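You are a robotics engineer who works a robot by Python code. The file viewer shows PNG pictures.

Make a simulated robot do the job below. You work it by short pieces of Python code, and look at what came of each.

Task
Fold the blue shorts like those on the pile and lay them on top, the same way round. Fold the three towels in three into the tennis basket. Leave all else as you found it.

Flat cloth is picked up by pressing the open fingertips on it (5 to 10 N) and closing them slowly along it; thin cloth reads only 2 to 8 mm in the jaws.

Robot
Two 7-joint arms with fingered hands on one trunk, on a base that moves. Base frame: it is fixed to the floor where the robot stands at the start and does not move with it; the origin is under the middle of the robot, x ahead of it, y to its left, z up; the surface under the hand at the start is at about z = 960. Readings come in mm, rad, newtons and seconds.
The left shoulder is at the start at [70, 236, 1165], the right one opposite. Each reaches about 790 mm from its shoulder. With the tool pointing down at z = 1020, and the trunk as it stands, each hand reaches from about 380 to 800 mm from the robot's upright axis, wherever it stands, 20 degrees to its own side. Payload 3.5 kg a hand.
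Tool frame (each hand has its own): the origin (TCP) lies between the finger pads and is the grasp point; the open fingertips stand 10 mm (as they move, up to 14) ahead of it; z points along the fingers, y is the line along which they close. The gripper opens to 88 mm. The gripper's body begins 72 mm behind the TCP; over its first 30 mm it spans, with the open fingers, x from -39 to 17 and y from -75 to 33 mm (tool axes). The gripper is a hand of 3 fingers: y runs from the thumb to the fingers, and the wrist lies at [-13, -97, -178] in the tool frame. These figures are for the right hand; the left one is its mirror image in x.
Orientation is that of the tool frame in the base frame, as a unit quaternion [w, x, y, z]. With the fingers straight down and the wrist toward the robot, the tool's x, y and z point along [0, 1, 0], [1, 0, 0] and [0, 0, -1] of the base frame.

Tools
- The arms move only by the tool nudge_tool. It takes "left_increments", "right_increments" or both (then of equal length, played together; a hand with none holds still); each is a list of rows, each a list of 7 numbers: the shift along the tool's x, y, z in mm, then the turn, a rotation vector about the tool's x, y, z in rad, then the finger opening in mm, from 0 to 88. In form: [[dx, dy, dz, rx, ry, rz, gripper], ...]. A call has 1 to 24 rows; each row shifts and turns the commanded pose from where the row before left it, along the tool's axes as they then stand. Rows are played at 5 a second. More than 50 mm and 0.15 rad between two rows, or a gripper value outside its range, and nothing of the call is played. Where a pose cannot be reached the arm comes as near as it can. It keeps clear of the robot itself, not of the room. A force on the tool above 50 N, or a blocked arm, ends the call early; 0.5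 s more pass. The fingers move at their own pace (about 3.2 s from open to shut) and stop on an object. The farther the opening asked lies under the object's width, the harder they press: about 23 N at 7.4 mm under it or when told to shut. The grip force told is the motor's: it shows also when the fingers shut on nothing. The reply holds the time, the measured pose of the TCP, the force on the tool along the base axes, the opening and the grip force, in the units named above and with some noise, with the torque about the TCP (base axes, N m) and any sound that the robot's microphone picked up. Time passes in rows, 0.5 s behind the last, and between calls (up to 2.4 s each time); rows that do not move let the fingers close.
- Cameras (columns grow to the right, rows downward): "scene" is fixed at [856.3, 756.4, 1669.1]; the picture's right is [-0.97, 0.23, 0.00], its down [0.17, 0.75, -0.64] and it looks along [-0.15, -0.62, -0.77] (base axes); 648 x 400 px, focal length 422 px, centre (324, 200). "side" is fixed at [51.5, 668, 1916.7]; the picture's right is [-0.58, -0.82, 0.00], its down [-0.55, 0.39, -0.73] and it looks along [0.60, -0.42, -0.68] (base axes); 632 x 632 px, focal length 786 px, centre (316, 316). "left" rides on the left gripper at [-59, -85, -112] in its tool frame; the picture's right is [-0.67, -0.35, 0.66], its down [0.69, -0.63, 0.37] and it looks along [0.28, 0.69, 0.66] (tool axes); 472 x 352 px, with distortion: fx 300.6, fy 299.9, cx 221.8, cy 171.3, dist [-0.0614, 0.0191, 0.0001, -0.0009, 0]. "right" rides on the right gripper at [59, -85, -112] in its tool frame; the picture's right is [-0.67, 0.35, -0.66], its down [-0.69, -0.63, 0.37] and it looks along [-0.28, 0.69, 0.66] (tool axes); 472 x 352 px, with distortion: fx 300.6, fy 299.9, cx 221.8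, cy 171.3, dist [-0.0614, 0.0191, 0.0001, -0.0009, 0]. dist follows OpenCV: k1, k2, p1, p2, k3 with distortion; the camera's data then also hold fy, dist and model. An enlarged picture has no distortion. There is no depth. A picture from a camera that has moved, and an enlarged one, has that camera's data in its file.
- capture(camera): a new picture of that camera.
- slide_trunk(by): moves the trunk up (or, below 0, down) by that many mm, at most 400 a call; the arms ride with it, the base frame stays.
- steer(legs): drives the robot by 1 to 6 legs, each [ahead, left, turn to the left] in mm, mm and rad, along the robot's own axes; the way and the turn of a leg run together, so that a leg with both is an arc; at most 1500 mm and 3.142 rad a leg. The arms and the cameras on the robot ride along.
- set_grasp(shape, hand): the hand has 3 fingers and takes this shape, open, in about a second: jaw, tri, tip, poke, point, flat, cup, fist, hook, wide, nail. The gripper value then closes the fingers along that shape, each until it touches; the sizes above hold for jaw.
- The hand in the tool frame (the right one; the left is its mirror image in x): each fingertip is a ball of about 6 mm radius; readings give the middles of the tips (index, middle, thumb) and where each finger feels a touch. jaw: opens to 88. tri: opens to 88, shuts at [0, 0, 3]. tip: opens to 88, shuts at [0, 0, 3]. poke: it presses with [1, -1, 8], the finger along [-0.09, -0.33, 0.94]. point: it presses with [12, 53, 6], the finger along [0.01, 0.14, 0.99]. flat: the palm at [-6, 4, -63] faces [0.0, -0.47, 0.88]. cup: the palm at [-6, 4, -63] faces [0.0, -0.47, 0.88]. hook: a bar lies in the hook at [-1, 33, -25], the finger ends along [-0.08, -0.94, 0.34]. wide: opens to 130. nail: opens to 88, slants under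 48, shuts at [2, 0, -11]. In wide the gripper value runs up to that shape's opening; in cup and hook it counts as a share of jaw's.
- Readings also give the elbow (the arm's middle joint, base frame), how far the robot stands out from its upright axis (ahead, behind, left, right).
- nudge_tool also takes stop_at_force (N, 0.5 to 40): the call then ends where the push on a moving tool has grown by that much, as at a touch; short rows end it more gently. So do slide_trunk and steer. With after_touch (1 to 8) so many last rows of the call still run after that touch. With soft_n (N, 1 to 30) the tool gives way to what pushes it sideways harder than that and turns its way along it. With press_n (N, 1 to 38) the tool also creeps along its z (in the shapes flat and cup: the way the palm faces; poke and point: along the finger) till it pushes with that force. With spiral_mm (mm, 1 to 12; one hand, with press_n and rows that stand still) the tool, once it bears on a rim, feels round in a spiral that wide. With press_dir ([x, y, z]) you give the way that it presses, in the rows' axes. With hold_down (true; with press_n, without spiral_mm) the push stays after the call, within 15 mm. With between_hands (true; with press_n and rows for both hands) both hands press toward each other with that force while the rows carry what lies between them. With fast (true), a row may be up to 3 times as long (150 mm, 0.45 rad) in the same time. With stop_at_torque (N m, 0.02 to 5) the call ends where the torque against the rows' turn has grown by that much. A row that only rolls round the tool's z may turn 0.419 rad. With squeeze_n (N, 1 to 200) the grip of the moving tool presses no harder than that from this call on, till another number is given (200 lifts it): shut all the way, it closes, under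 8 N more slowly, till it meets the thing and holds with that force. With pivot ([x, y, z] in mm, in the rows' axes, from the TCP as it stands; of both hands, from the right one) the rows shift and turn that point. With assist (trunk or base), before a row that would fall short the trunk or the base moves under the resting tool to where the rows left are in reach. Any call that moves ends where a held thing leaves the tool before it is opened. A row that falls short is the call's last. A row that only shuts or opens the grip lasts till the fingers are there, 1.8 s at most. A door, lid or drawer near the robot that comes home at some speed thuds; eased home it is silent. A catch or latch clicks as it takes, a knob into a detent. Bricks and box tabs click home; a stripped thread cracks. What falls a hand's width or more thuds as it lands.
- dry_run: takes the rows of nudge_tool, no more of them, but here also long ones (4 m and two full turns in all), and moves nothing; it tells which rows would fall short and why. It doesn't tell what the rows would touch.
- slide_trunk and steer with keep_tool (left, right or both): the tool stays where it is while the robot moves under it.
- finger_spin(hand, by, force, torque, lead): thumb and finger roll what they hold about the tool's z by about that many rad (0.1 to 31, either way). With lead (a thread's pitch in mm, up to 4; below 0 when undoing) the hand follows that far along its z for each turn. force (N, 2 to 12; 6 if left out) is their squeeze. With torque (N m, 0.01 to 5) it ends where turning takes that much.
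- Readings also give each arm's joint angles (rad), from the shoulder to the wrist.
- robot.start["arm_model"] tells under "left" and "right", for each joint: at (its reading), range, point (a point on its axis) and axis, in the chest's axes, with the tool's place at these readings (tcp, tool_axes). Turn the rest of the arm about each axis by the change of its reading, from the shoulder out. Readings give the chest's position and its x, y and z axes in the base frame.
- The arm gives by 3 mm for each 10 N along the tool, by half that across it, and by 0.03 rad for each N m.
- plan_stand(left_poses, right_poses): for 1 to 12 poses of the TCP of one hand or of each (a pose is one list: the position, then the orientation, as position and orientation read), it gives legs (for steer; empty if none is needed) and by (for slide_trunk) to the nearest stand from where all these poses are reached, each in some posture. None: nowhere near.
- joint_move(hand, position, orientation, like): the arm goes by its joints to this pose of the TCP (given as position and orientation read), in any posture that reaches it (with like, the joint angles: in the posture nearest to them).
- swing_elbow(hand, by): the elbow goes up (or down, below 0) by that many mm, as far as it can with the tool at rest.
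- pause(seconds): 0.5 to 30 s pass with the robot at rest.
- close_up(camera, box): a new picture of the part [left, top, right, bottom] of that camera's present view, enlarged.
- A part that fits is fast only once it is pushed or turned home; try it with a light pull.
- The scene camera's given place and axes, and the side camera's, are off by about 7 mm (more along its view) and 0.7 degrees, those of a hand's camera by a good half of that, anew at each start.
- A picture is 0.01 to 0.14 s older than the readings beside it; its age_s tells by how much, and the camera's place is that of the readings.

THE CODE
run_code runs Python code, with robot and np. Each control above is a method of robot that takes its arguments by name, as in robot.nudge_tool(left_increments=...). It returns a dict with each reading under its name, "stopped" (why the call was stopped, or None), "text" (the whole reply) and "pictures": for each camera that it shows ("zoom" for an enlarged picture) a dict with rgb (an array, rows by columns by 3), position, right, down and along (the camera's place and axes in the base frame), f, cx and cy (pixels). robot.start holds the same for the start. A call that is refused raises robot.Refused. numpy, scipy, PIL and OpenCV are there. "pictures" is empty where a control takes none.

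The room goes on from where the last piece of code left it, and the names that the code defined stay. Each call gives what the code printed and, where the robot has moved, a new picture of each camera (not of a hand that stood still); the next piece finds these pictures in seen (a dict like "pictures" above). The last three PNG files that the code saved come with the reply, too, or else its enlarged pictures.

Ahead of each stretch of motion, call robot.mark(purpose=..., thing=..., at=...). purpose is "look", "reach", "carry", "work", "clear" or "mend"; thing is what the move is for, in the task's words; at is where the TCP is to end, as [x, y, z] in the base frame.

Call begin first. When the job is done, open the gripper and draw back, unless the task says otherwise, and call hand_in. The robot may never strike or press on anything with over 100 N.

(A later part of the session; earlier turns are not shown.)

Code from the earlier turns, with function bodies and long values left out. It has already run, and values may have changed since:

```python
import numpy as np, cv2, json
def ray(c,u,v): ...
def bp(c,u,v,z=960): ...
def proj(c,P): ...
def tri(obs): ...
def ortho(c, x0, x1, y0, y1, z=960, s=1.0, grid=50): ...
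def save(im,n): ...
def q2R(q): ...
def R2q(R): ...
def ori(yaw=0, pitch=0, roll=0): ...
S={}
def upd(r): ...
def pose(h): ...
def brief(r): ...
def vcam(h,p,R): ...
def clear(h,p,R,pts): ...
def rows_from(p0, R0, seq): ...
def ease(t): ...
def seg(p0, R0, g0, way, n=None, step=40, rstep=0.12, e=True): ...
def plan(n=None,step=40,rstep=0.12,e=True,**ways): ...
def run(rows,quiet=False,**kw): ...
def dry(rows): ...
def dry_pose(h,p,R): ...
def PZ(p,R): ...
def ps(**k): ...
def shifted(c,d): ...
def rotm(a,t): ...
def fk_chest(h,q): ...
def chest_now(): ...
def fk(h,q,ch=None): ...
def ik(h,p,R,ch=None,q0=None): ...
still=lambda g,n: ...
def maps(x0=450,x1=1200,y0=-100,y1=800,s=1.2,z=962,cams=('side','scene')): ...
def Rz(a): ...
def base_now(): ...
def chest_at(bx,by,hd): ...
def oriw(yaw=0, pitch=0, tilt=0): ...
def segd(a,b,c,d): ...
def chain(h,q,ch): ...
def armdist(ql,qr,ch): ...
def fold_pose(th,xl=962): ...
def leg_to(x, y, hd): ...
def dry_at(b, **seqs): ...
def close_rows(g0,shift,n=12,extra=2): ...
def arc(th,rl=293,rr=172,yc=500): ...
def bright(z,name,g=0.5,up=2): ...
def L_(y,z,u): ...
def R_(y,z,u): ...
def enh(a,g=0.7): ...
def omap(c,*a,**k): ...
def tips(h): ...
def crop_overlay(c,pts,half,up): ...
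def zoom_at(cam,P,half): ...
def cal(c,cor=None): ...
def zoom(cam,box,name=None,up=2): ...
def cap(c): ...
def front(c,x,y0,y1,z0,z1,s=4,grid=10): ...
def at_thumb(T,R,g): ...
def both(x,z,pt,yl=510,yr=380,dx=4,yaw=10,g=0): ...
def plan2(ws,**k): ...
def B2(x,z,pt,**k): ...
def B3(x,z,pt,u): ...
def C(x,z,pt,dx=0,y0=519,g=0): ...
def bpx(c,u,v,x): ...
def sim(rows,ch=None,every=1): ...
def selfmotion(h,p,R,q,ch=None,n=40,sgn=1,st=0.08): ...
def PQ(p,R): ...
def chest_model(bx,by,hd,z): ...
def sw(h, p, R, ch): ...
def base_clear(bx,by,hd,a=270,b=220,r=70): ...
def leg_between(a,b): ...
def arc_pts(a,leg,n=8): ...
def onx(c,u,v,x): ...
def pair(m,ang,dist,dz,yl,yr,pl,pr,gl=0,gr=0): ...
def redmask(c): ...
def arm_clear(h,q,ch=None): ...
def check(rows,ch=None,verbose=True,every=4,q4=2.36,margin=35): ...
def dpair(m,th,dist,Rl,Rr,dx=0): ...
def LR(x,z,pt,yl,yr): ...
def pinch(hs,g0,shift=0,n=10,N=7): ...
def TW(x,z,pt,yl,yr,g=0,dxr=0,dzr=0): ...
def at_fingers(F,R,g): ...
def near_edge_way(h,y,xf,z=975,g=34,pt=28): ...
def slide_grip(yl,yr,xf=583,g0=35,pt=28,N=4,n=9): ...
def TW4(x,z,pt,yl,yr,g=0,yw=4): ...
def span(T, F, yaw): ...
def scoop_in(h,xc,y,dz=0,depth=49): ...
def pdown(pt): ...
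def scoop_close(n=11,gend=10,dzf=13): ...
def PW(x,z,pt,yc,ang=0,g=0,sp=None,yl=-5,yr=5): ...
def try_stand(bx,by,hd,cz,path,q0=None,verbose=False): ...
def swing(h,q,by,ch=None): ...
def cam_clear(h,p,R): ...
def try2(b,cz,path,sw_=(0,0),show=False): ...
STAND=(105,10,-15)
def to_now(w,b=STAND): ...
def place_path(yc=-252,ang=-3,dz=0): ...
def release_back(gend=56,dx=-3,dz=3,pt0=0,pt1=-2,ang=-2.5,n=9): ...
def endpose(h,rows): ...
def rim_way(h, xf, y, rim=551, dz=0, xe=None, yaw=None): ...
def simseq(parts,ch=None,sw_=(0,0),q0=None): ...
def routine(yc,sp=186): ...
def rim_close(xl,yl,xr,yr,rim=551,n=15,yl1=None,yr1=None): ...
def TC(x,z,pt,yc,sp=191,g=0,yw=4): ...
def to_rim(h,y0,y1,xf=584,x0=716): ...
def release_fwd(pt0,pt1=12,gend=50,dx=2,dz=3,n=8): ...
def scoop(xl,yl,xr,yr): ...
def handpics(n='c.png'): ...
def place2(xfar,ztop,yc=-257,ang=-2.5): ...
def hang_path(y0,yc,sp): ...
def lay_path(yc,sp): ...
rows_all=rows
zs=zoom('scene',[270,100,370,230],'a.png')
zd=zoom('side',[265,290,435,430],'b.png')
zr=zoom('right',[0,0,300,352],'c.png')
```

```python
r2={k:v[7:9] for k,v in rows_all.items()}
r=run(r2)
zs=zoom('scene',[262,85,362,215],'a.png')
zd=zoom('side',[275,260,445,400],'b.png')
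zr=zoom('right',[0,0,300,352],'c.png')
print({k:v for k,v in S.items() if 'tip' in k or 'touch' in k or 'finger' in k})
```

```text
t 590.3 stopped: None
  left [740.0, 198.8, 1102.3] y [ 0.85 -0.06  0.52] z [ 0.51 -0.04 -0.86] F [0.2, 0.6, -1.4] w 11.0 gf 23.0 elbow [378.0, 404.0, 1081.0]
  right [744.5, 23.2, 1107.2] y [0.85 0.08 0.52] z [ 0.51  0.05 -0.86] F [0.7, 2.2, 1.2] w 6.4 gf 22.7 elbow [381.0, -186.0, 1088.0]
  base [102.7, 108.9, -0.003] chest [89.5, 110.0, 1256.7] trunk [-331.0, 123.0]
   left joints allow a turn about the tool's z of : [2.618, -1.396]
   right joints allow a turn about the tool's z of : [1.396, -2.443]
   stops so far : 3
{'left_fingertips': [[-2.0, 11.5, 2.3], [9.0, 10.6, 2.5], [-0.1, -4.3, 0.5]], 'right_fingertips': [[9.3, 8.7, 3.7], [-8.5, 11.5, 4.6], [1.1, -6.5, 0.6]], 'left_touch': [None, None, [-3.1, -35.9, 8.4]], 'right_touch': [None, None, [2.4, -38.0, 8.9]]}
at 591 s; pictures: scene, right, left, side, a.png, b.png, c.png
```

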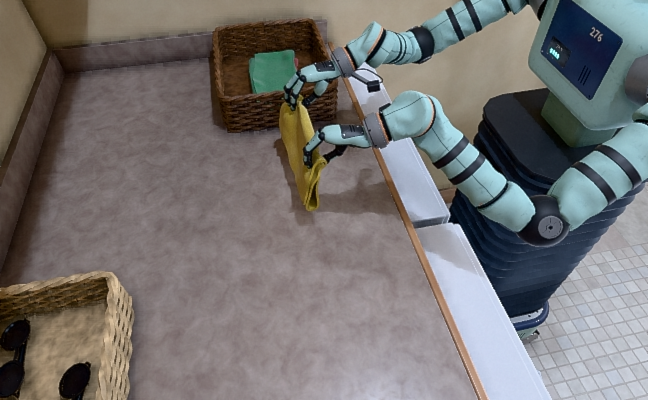

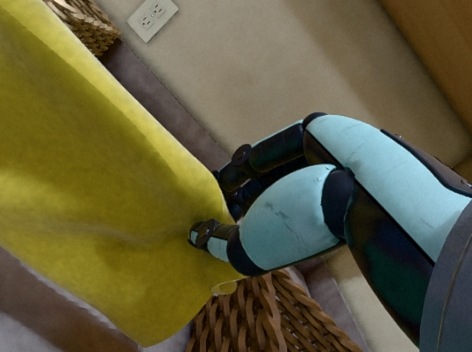

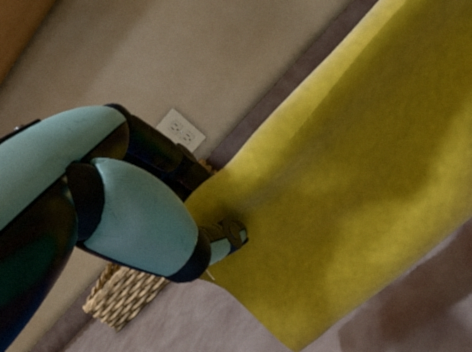

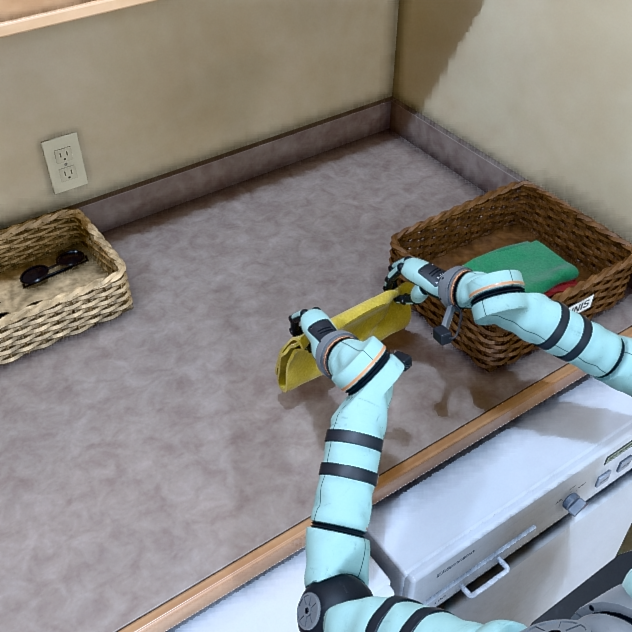

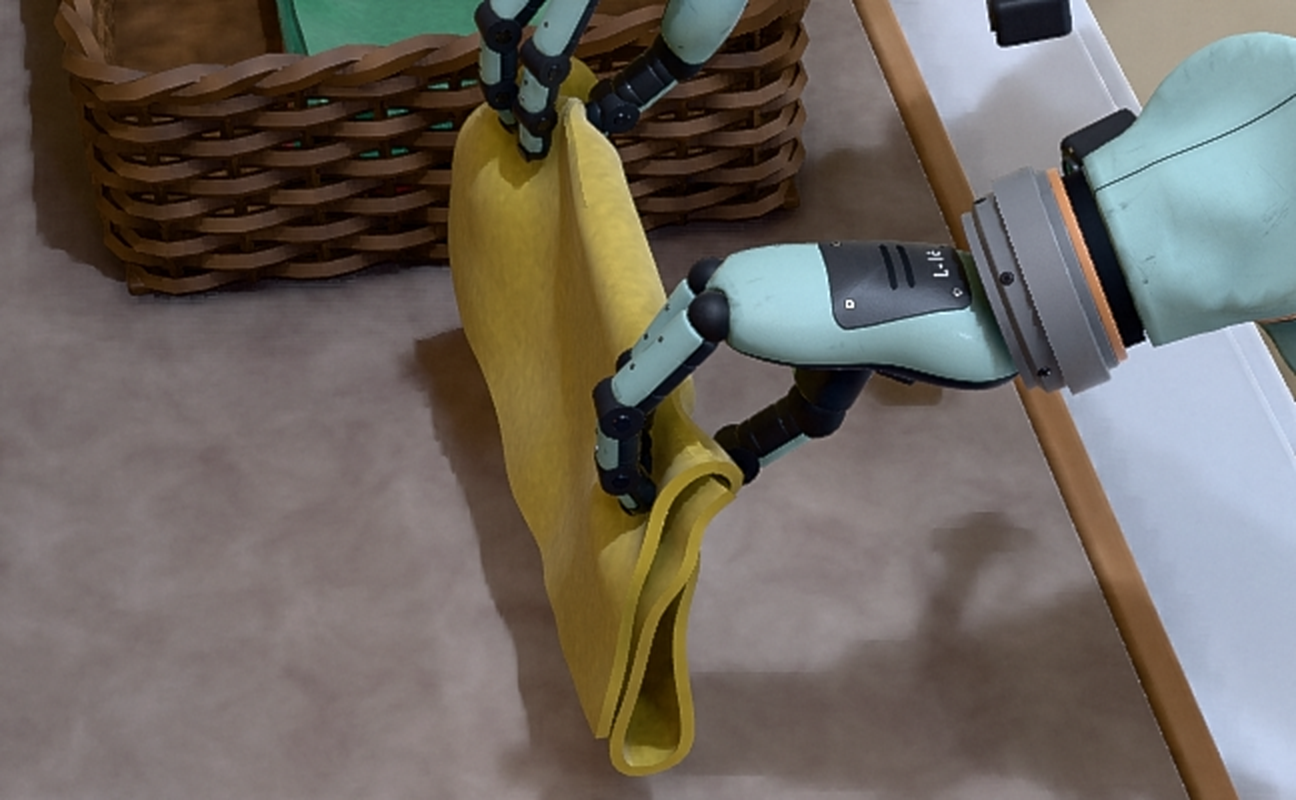

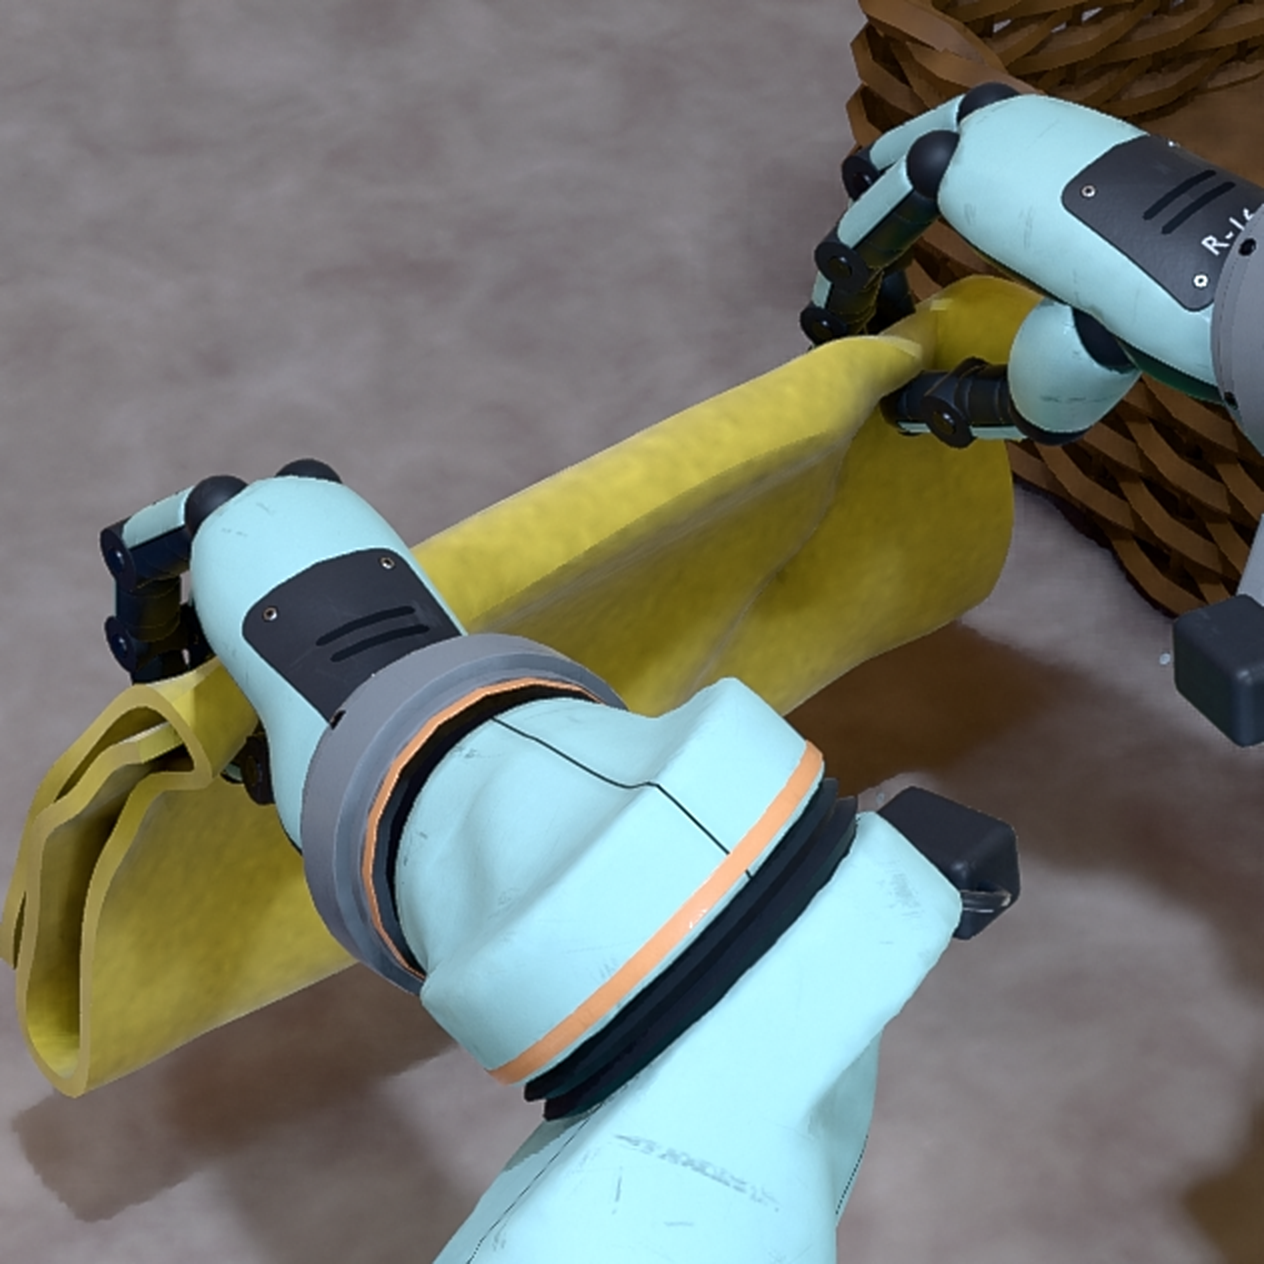

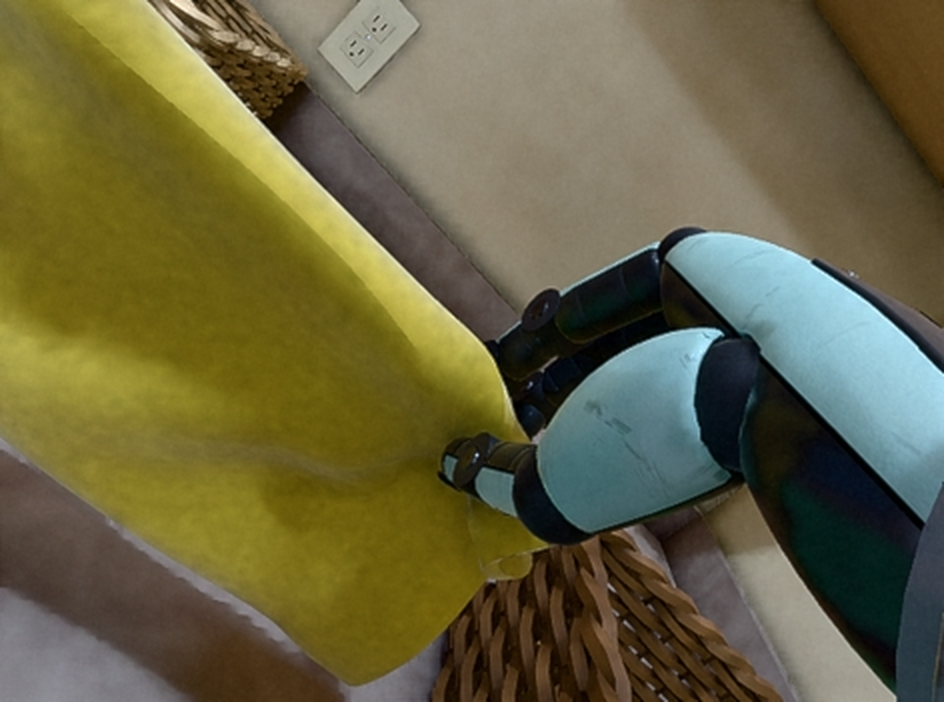

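```python
print('bottom right corner',tri([(zd,990/2,598/2),(zr,352/2,685/2)]))
print('bottom left',tri([(zd,75/2,1095/2),(zs,660/2,772/2)]))
print('left flap tip',tri([(zd,5/2,960/2),(zs,598/2,737/2)]))
for u,v in [(448,215),(460,135),(485,103),(458,310),(490,390),(510,490),(543,560)]:
    o,d=ray(zs,u/2,v/2)
    print((u,v),[(o+d*(y-o[1])/d[1]).round() for y in (-14,0,30,70,110,150)])
zl=zoom('left',[172,0,472,352],'a.png')
```

```text
bottom right corner (array([ 734.42824514,   -3.1493436 , 1033.44585936]), [0.3188821438715429, 0.3188821438713842])
bottom left (array([ 753.80865863,  230.03937717, 1001.68840955]), [0.0787674028241317, 0.07876740282409524])
left flap tip (array([ 774.02491065,  232.96866548, 1028.23944929]), [0.49266860619649605, 0.4926686061965368])
(448, 215) [array([ 782.,  -14., 1046.]), array([ 783.,    0., 1057.]), array([ 786.,   30., 1082.]), array([ 790.,   70., 1114.]), array([ 793.,  110., 1147.]), array([ 797.,  150., 1180.])]
(460, 135) [array([ 775.,  -14., 1082.]), array([ 776.,    0., 1092.]), array([ 779.,   30., 1115.]), array([ 783.,   70., 1146.]), array([ 787.,  110., 1177.]), array([ 791.,  150., 1208.])]
(485, 103) [array([ 764.,  -14., 1094.]), array([ 766.,    0., 1105.]), array([ 769.,   30., 1127.]), array([ 774.,   70., 1157.]), array([ 779.,  110., 1188.]), array([ 783.,  150., 1218.])]
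(458, 310) [array([782., -14., 999.]), array([ 783.,    0., 1011.]), array([ 786.,   30., 1037.]), array([ 790.,   70., 1073.]), array([ 793.,  110., 1108.]), array([ 797.,  150., 1143.])]
(490, 390) [array([772., -14., 955.]), array([774.,   0., 968.]), array([777.,  30., 996.]), array([ 781.,   70., 1033.]), array([ 785.,  110., 1071.]), array([ 790.,  150., 1108.])]
(510, 490) [array([768., -14., 896.]), array([769.,  -0., 911.]), array([773.,  30., 941.]), array([777.,  70., 981.]), array([ 782.,  110., 1022.]), array([ 786.,  150., 1062.])]
(543, 560) [array([756., -14., 851.]), array([758.,   0., 866.]), array([762.,  30., 898.]), array([767.,  70., 941.]), array([772., 110., 984.]), array([ 777.,  150., 1026.])]
at 591 s; pictures: a.png
```

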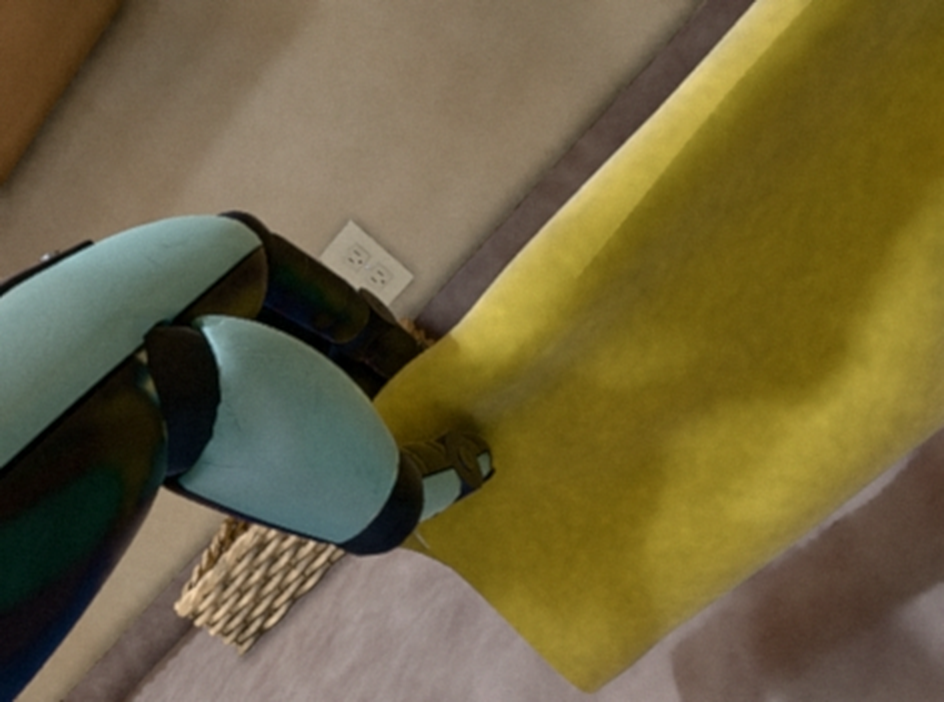

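```python
r3={k:v[9:] for k,v in rows_all.items()}
r=run(r3)
bn,t=base_now()
for h in ('left','right'):
    e=np.array(S[h+'_elbow']); print(h, (np.array([STAND[0],STAND[1],0])+Rz(STAND[2]-t)@(e-bn)).round())
```

```text
t 593.5 stopped: None
  left [808.2, 108.1, 1229.9] y [0.83 0.11 0.55] z [ 0.54  0.07 -0.84] F [2.8, 0.0, -1.3] w 11.0 gf 23.0 elbow [438.0, 286.0, 1214.0]
  right [845.1, -63.0, 1230.2] y [0.8  0.24 0.55] z [ 0.53  0.16 -0.84] F [-0.7, 4.6, 2.4] w 6.4 gf 22.4 elbow [428.0, -212.0, 1206.0]
  base [102.7, 108.9, -0.003] chest [90.9, 108.4, 1255.7] trunk [-331.0, 123.0]
   left joints allow a turn about the tool's z of : [1.396, -0.524]
   right joints allow a turn about the tool's z of : [1.571, -0.698]
   stops so far : 3
left [ 474.   95. 1214.]
right [ 337. -383. 1206.]
at 594 s; pictures: scene, right, left, side
```

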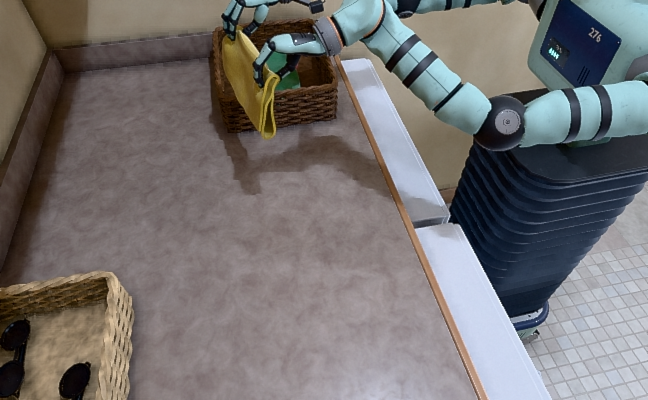

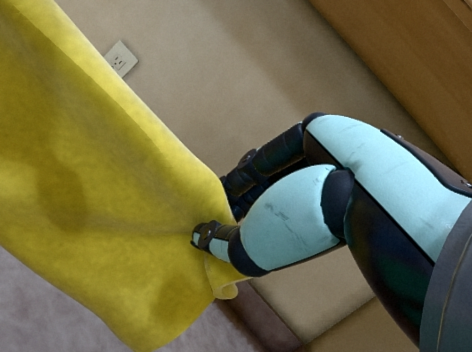

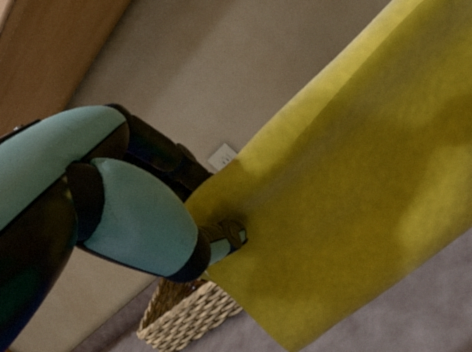

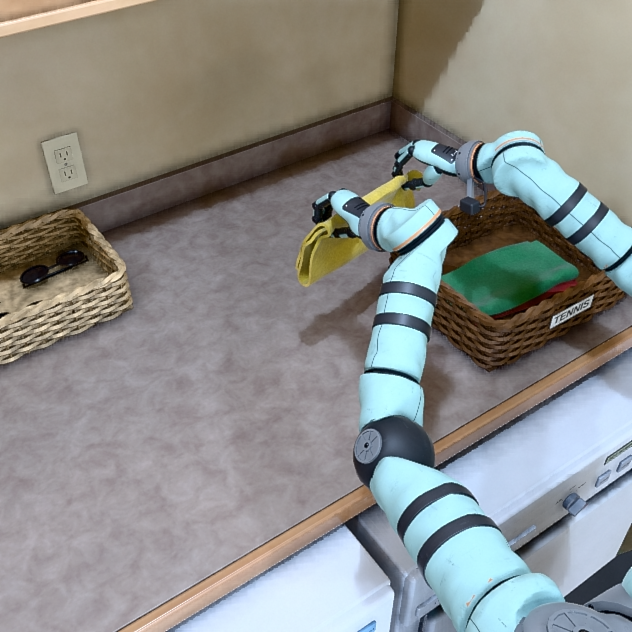

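```python
zd=zoom('side',[430,215,600,335],'a.png')
zs=zoom('scene',[235,30,325,105],'b.png')
zl=zoom('side',[280,160,440,300],'c.png')
```

```text
at 594 s; pictures: a.png, b.png, c.png
```

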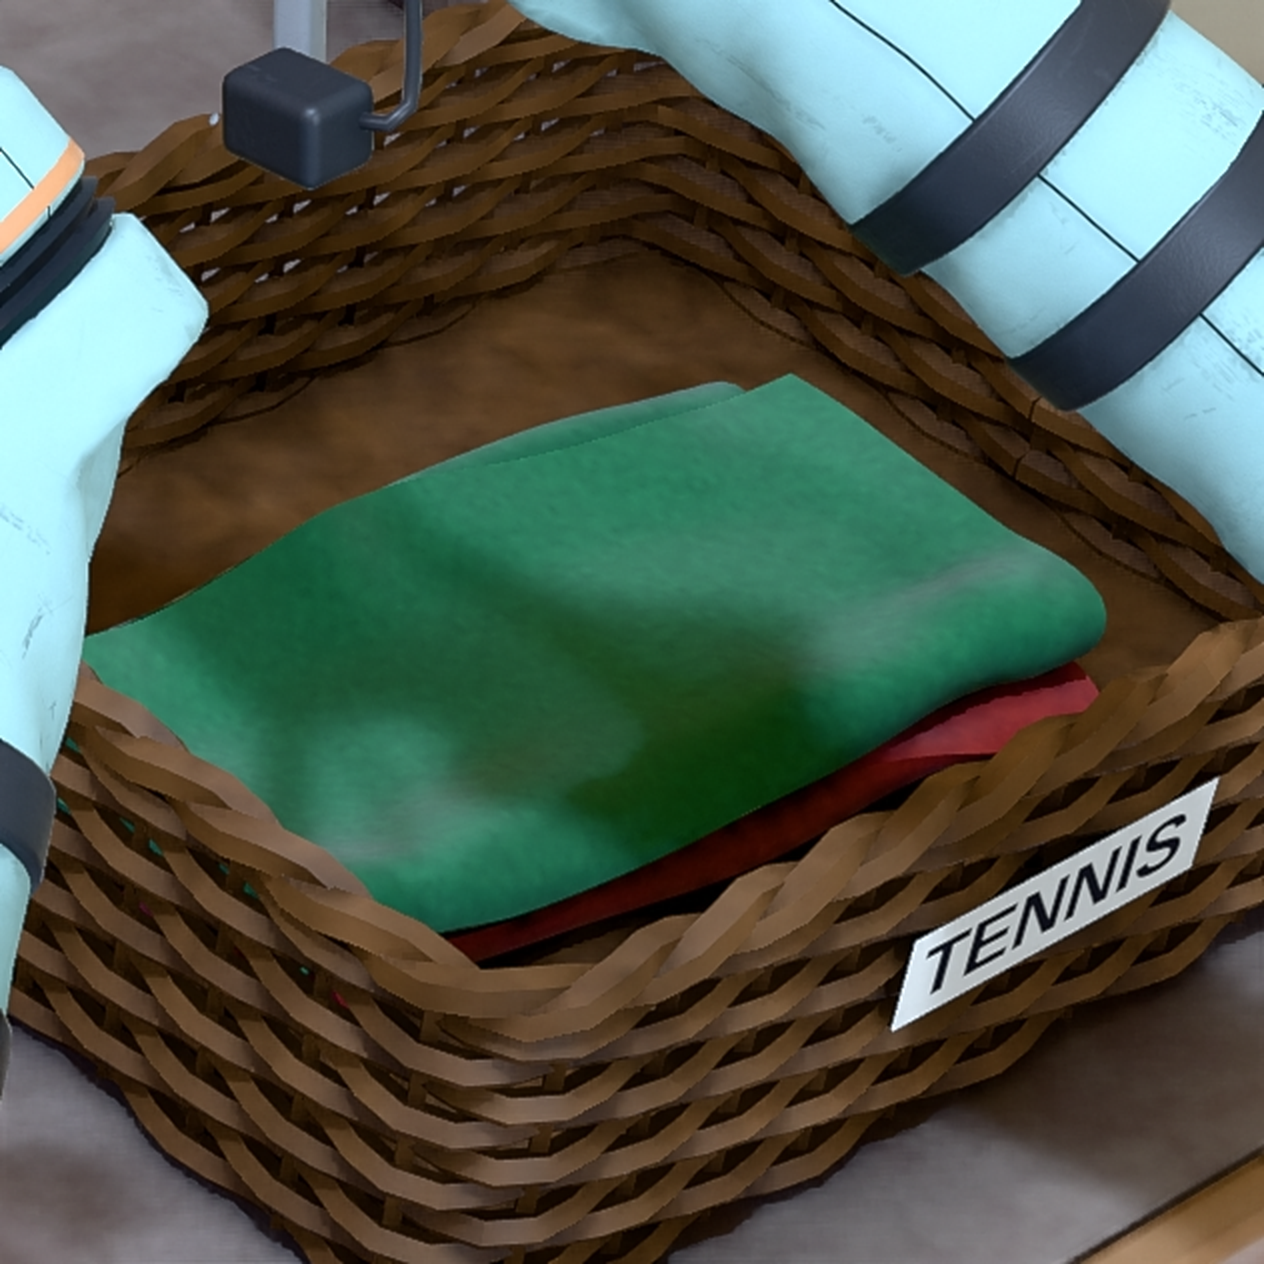

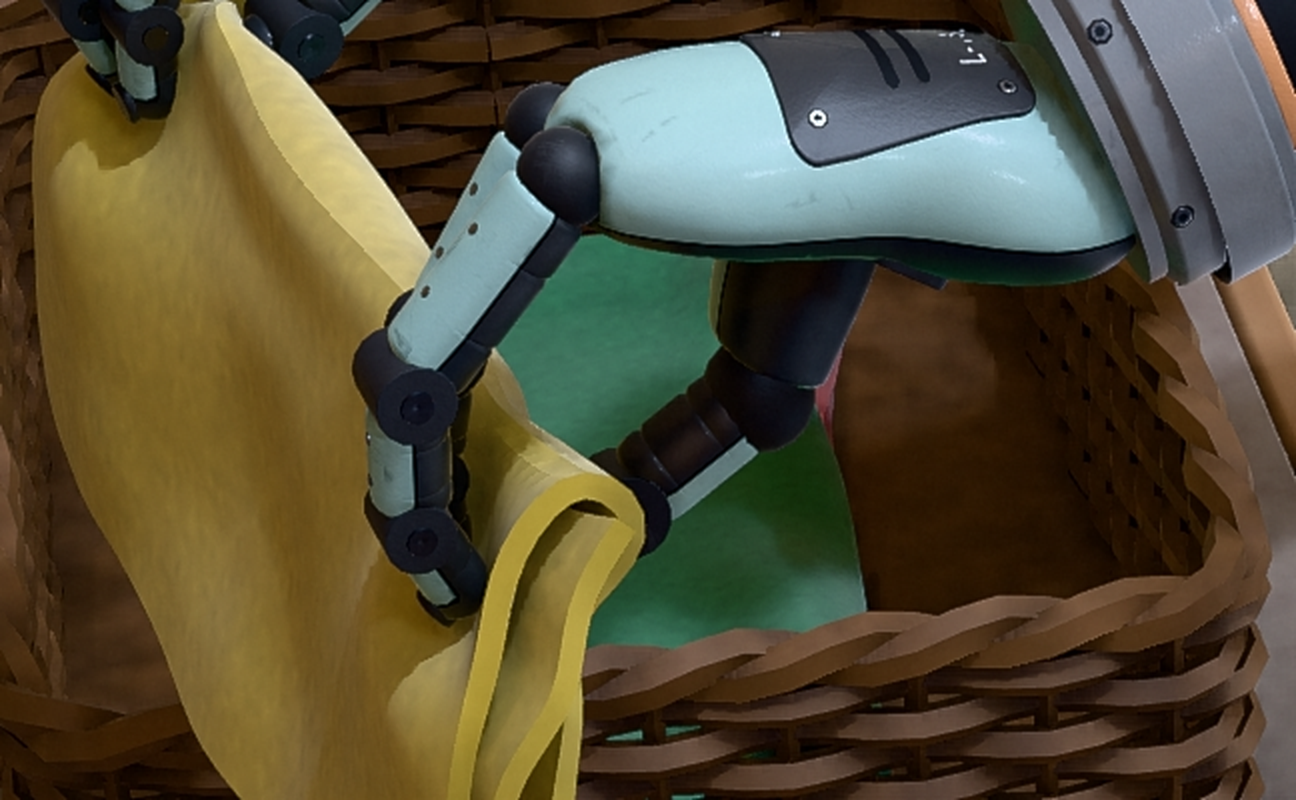

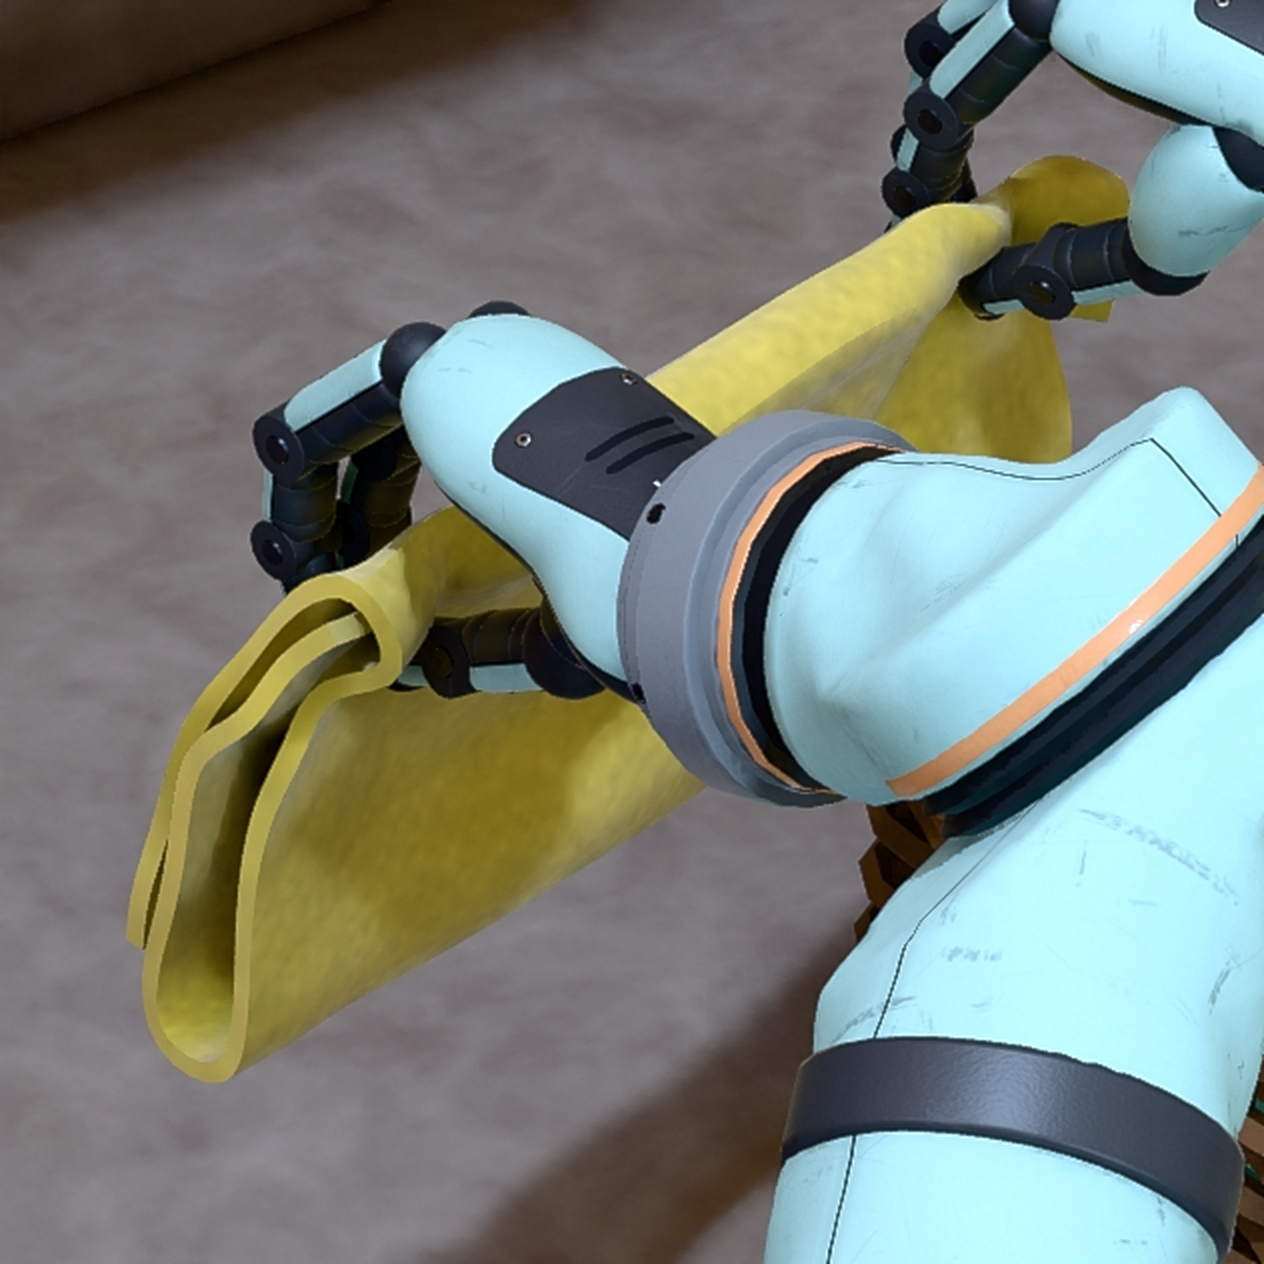

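```python
cs=cap('scene')
print('far right corner',tri([(zd,792/2,374/2),(cs,255,53.5)]))
print('near right corner',tri([(zd,1085/2,580/2),(cs,293,50)]))
for z in (1000,1010,1020):
    print(z,[bp(zd,u/2,v/2,z).round() for u,v in [(792,374),(320,515),(90,635),(1100,610),(800,790),(450,930)]])
path=[PW(783,1230,33,-257,-2.5),PW(801,1162,33,-257,-5),PW(805,1116,32,-257,-5),PW(793,1087,24,-257,-5),PW(766,1055,12,-257,-5),PW(741,1034,3,-257,-5)]
try2(STAND,1256,path,sw_=(0,-30))
try2(STAND,1256,path,sw_=(0,0))
```

```text
far right corner (array([ 798.98704795, -388.0033971 ,  998.95135207]), [0.6492304741875488, 0.6492304741874662])
near right corner (array([ 689.15182981, -370.56194118, 1007.93077867]), [2.831457014192827, 2.8314570141927775])
1000 [array([ 799., -388., 1000.]), array([ 827., -246., 1000.]), array([ 826., -166., 1000.]), array([ 687., -377., 1000.]), array([ 683., -266., 1000.]), array([ 696., -162., 1000.])]
1010 [array([ 791., -376., 1010.]), array([ 819., -236., 1010.]), array([ 817., -157., 1010.]), array([ 680., -366., 1010.]), array([ 676., -256., 1010.]), array([ 689., -153., 1010.])]
1020 [array([ 783., -365., 1020.]), array([ 811., -226., 1020.]), array([ 809., -148., 1020.]), array([ 673., -355., 1020.]), array([ 670., -245., 1020.]), array([ 682., -144., 1020.])]
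(105, 10, -15) 1256 (23, 407, -257)
  left sw 573 err 0 cam 55  elbow [ 476.   93. 1215.]->[ 476.   93. 1215.]->[ 455.   74. 1181.] q [ 1.31 -0.   -0.47  0.67  0.58 -1.44  1.18]
  right sw 559 err 0 cam 55 wall:48 elbow [ 341. -382. 1209.]->[ 359. -325. 1179.]->[ 351. -310. 1145.] q [ 1.12  0.21  0.08  0.83  0.7  -1.42  0.25]
(105, 10, -15) 1256 (23, 407, -257)
  left sw 573 err 0 cam 55  elbow [ 476.   93. 1215.]->[ 476.   93. 1215.]->[ 455.   74. 1181.] q [ 1.31 -0.   -0.47  0.67  0.58 -1.44  1.18]
  right sw 559 err 0 cam 55 wall:17 elbow [ 341. -382. 1209.]->[ 341. -382. 1209.]->[ 343. -357. 1169.] q [ 1.16  0.44 -0.46  0.84  1.09 -1.27  0.43]
at 594 s; pictures: none, as the robot has not moved
```

```python
robot.mark(purpose='carry',thing='yellow towel',at=[783,-257,1230])
r=robot.swing_elbow(hand='right',by=-28); brief(r)
bn,t=base_now()
e=np.array(S['right_elbow']); es=(np.array([STAND[0],STAND[1],0])+Rz(STAND[2]-t)@(e-bn)); print(es.round())
if es[1]>-368 and not r.get('stopped'):
    r=robot.steer(legs=[leg_to(*STAND)]); brief(r)
zd=zoom('side',[375,120,632,380],'a.png')
zs=zoom('scene',[200,0,360,120],'b.png')
handpics()
```

```text
t 594.8 stopped: None
  left [808.4, 109.5, 1230.0] y [0.83 0.11 0.55] z [ 0.54  0.07 -0.84] F [1.5, -0.3, -0.6] w 11.0 gf 23.1 elbow [438.0, 286.0, 1214.0]
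  right [845.4, -61.5, 1230.2] y [0.8  0.25 0.55] z [ 0.52  0.16 -0.84] F [-1.9, 2.5, 3.0] w 6.4 gf 22.8 elbow [431.0, -175.0, 1184.0]
  base [102.7, 108.9, -0.003] chest [91.0, 109.5, 1256.6] trunk [-331.0, 123.0]
   stops so far : 3
[ 350. -348. 1184.]
t 596.8 stopped: None
  left [786.2, -171.7, 1230.0] y [ 0.83 -0.11  0.55] z [ 0.54 -0.07 -0.84] F [1.8, -2.1, -0.7] w 10.8 gf 22.8 elbow [475.0, 96.0, 1214.0]
  right [778.6, -346.6, 1229.6] y [0.84 0.03 0.55] z [ 0.55  0.02 -0.84] F [-1.3, 2.5, 2.0] w 6.2 gf 22.7 elbow [350.0, -349.0, 1184.0]
  base [106.6, 5.6, -0.264] chest [92.7, 11.0, 1256.1] trunk [-331.0, 123.0]
   stops so far : 3
at 598 s; pictures: scene, right, left, side, a.png, b.png, c.png
```

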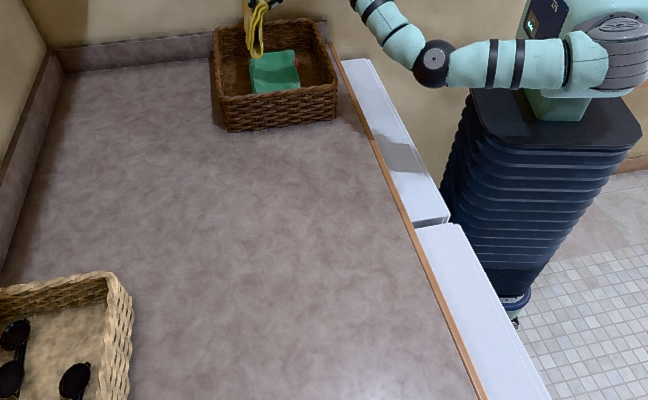

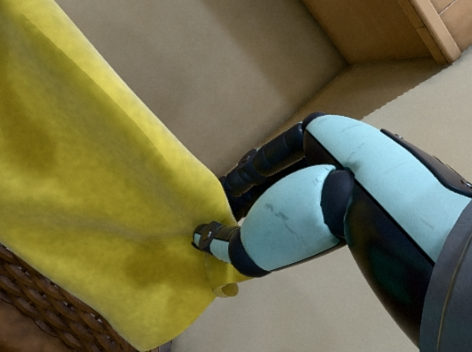

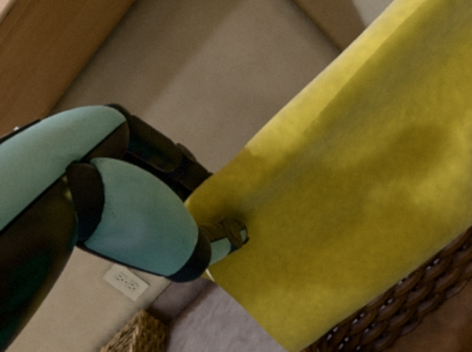

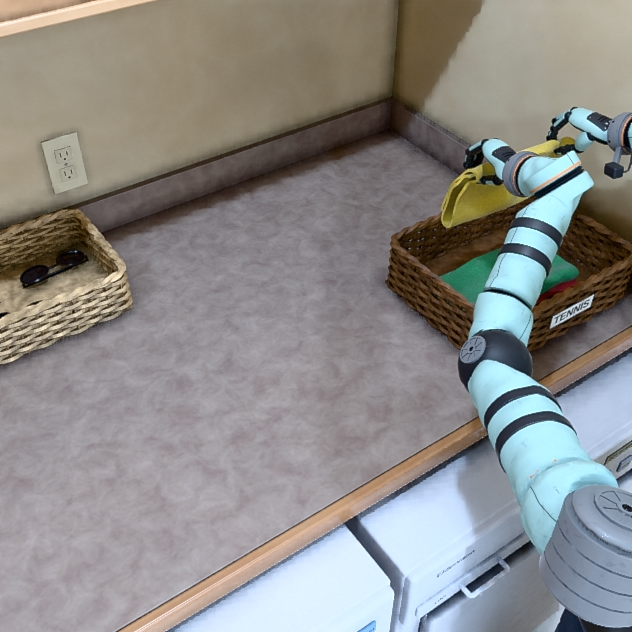

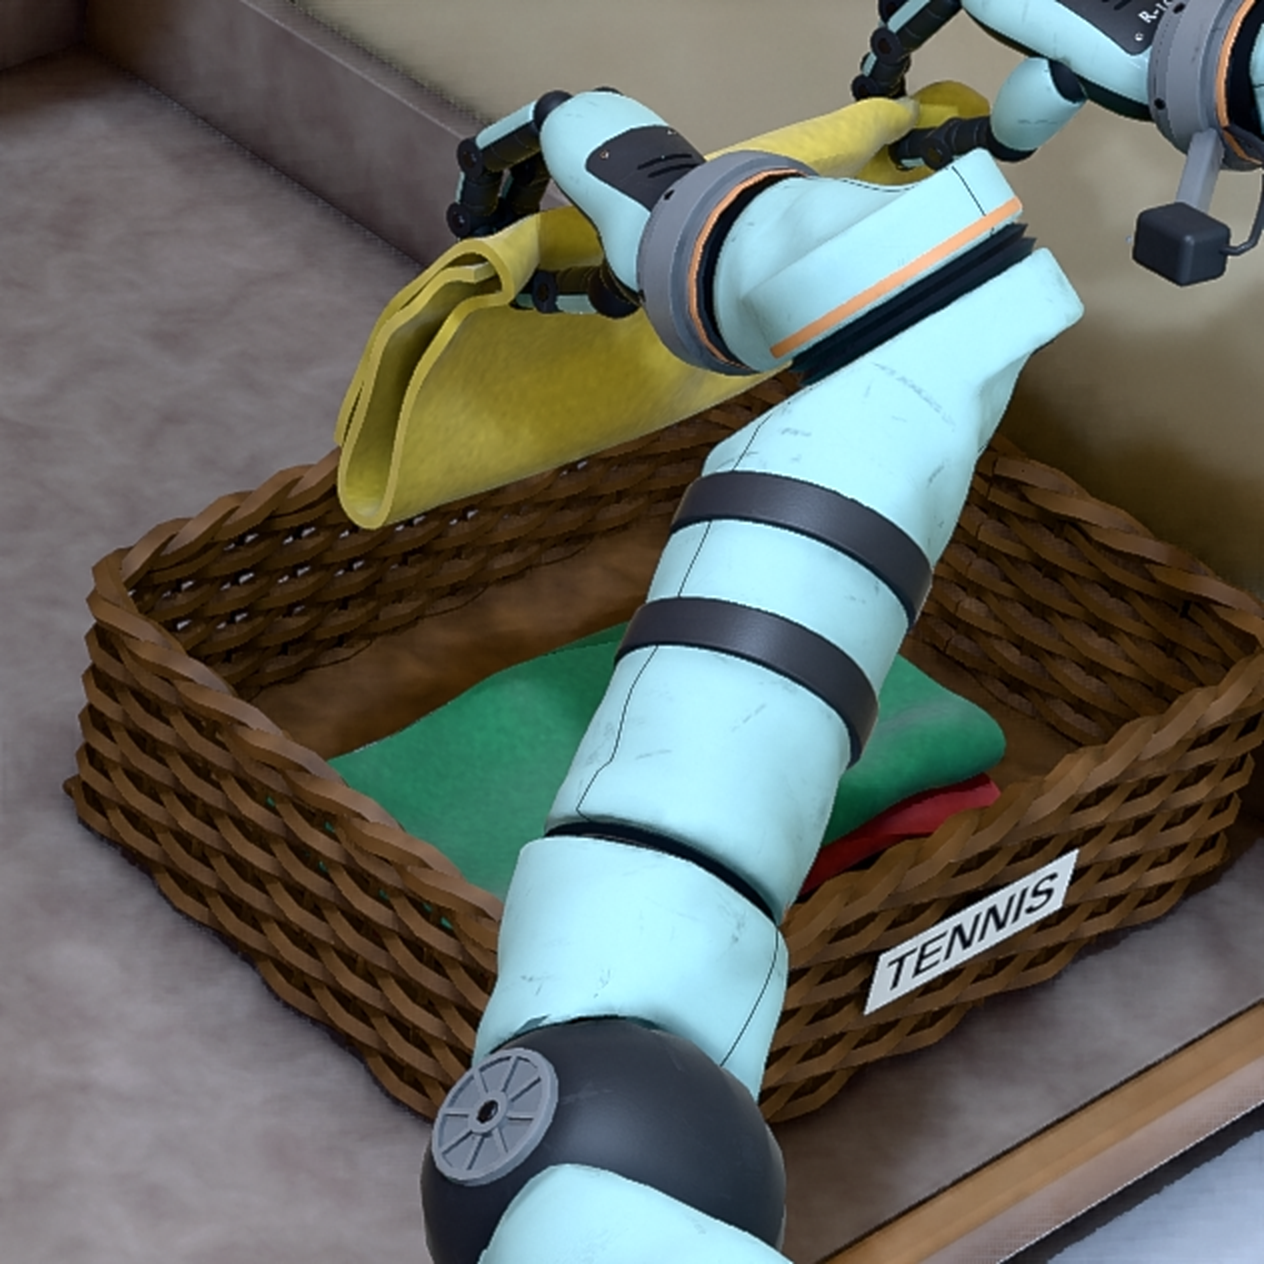

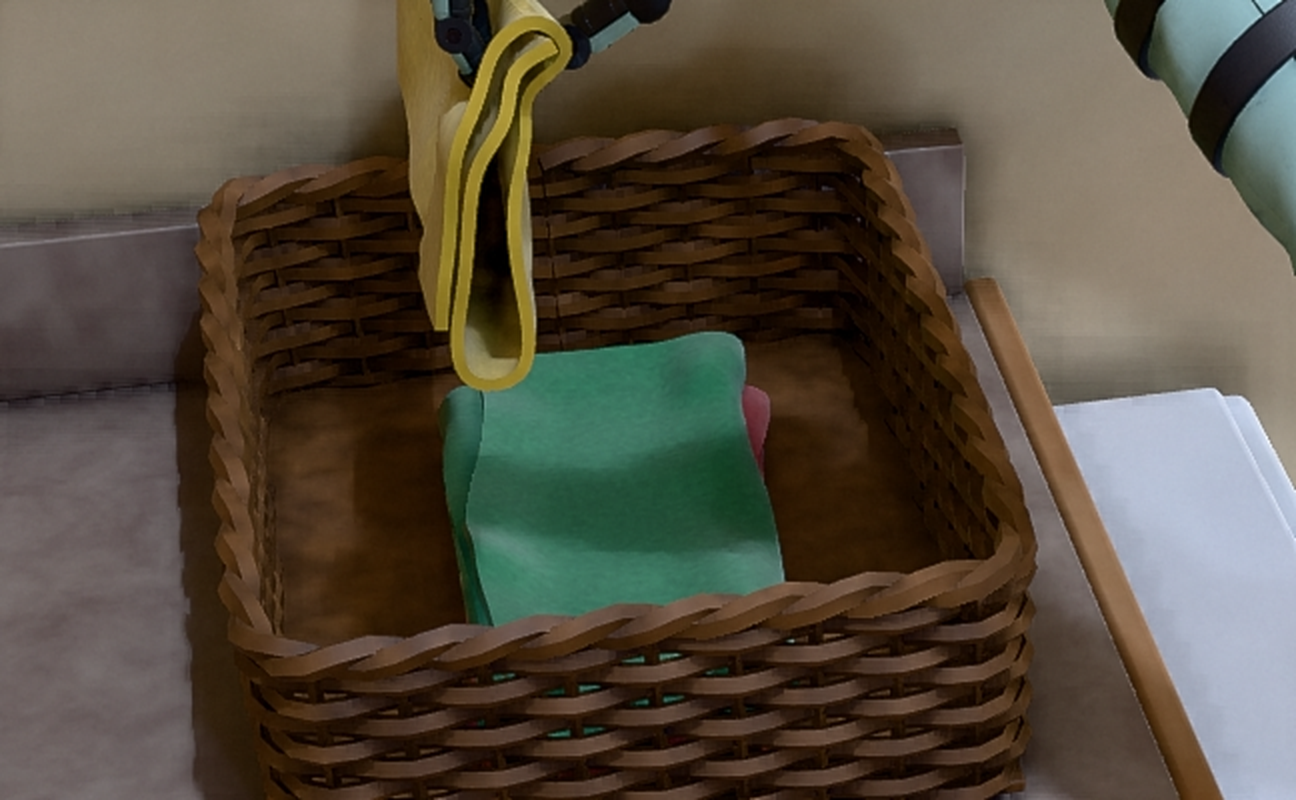

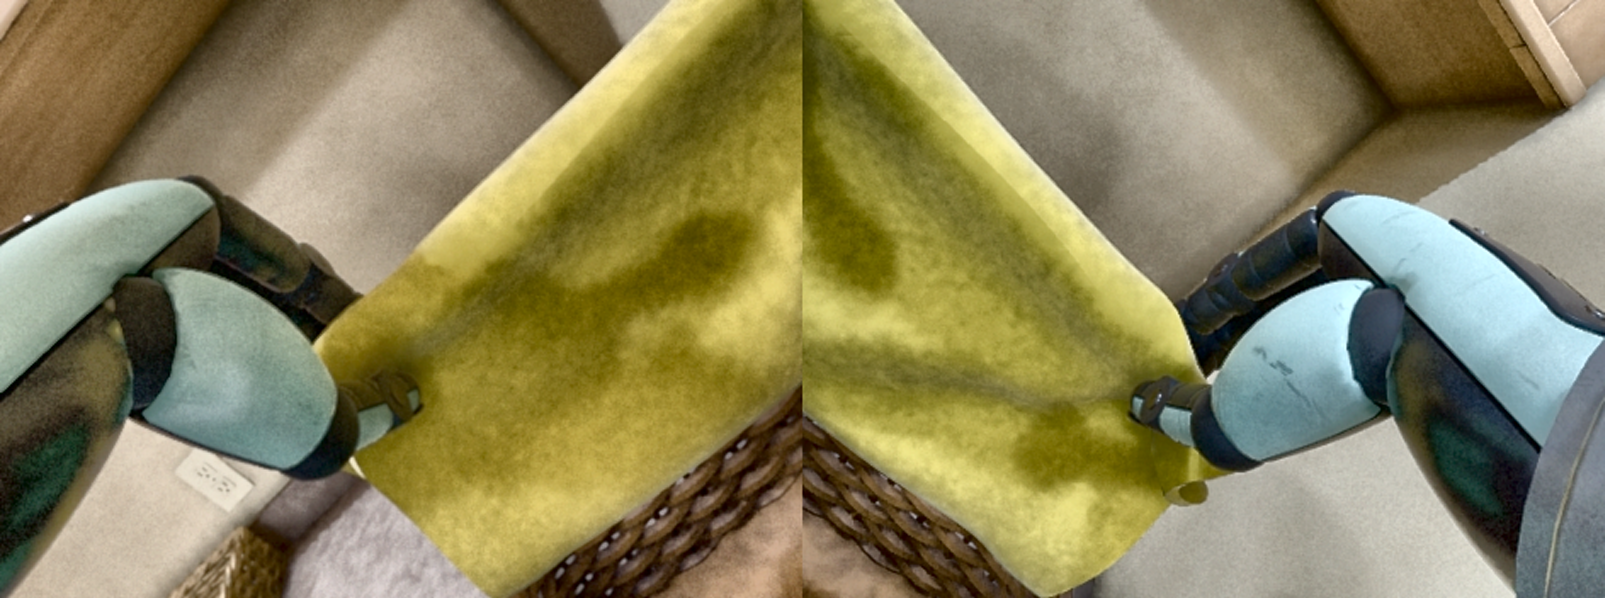

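```python
print('bottom left',tri([(zd,372/2,528/2),(zs,492/2,390/2)]))
print('crease left',tri([(zd,505/2,255/2),(zs,550/2,25/2)]))
print('green near right',tri([(zd,985/2,715/2),(zs,735/2,335/2)]))
# far edge of green: match by epipolar search
for (u,v) in [(330,760),(400,735),(490,678),(560,650)]:
    best=None
    poly=np.array([(492,622),(478,575),(467,530),(468,500),(478,445),(482,395)],float)
    for i in range(len(poly)-1):
        for s in np.linspace(0,1,20):
            q=poly[i]+(poly[i+1]-poly[i])*s
            P,e=tri([(zd,u/2,v/2),(zs,q[0]/2,q[1]/2)])
            if best is None or e[0]<best[1]: best=(P.round(),e[0])
    print(best)
print(pose('left')[0],pose('right')[0])
```

```text
bottom left (array([ 807.86005886, -146.64714165, 1126.63706315]), [1.0494345913115959, 1.0494345913115561])
crease left (array([ 773.89535135, -153.94248812, 1250.55695949]), [1.045171560823252, 1.0451715608232601])
green near right (array([ 689.95195127, -366.69835906, 1010.37642963]), [3.6741763160104823, 3.674176316010387])
(array([ 817., -153., 1019.]), 7.222847897002905)
(array([ 819., -190., 1004.]), 0.05071687717954303)
(array([ 821., -238., 1008.]), 0.04245008519276593)
(array([ 816., -270., 1010.]), 0.2023133411279566)
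[ 786.2 -171.7 1230. ] [ 778.6 -346.6 1229.6]
at 598 s; pictures: none, as the robot has not moved
```

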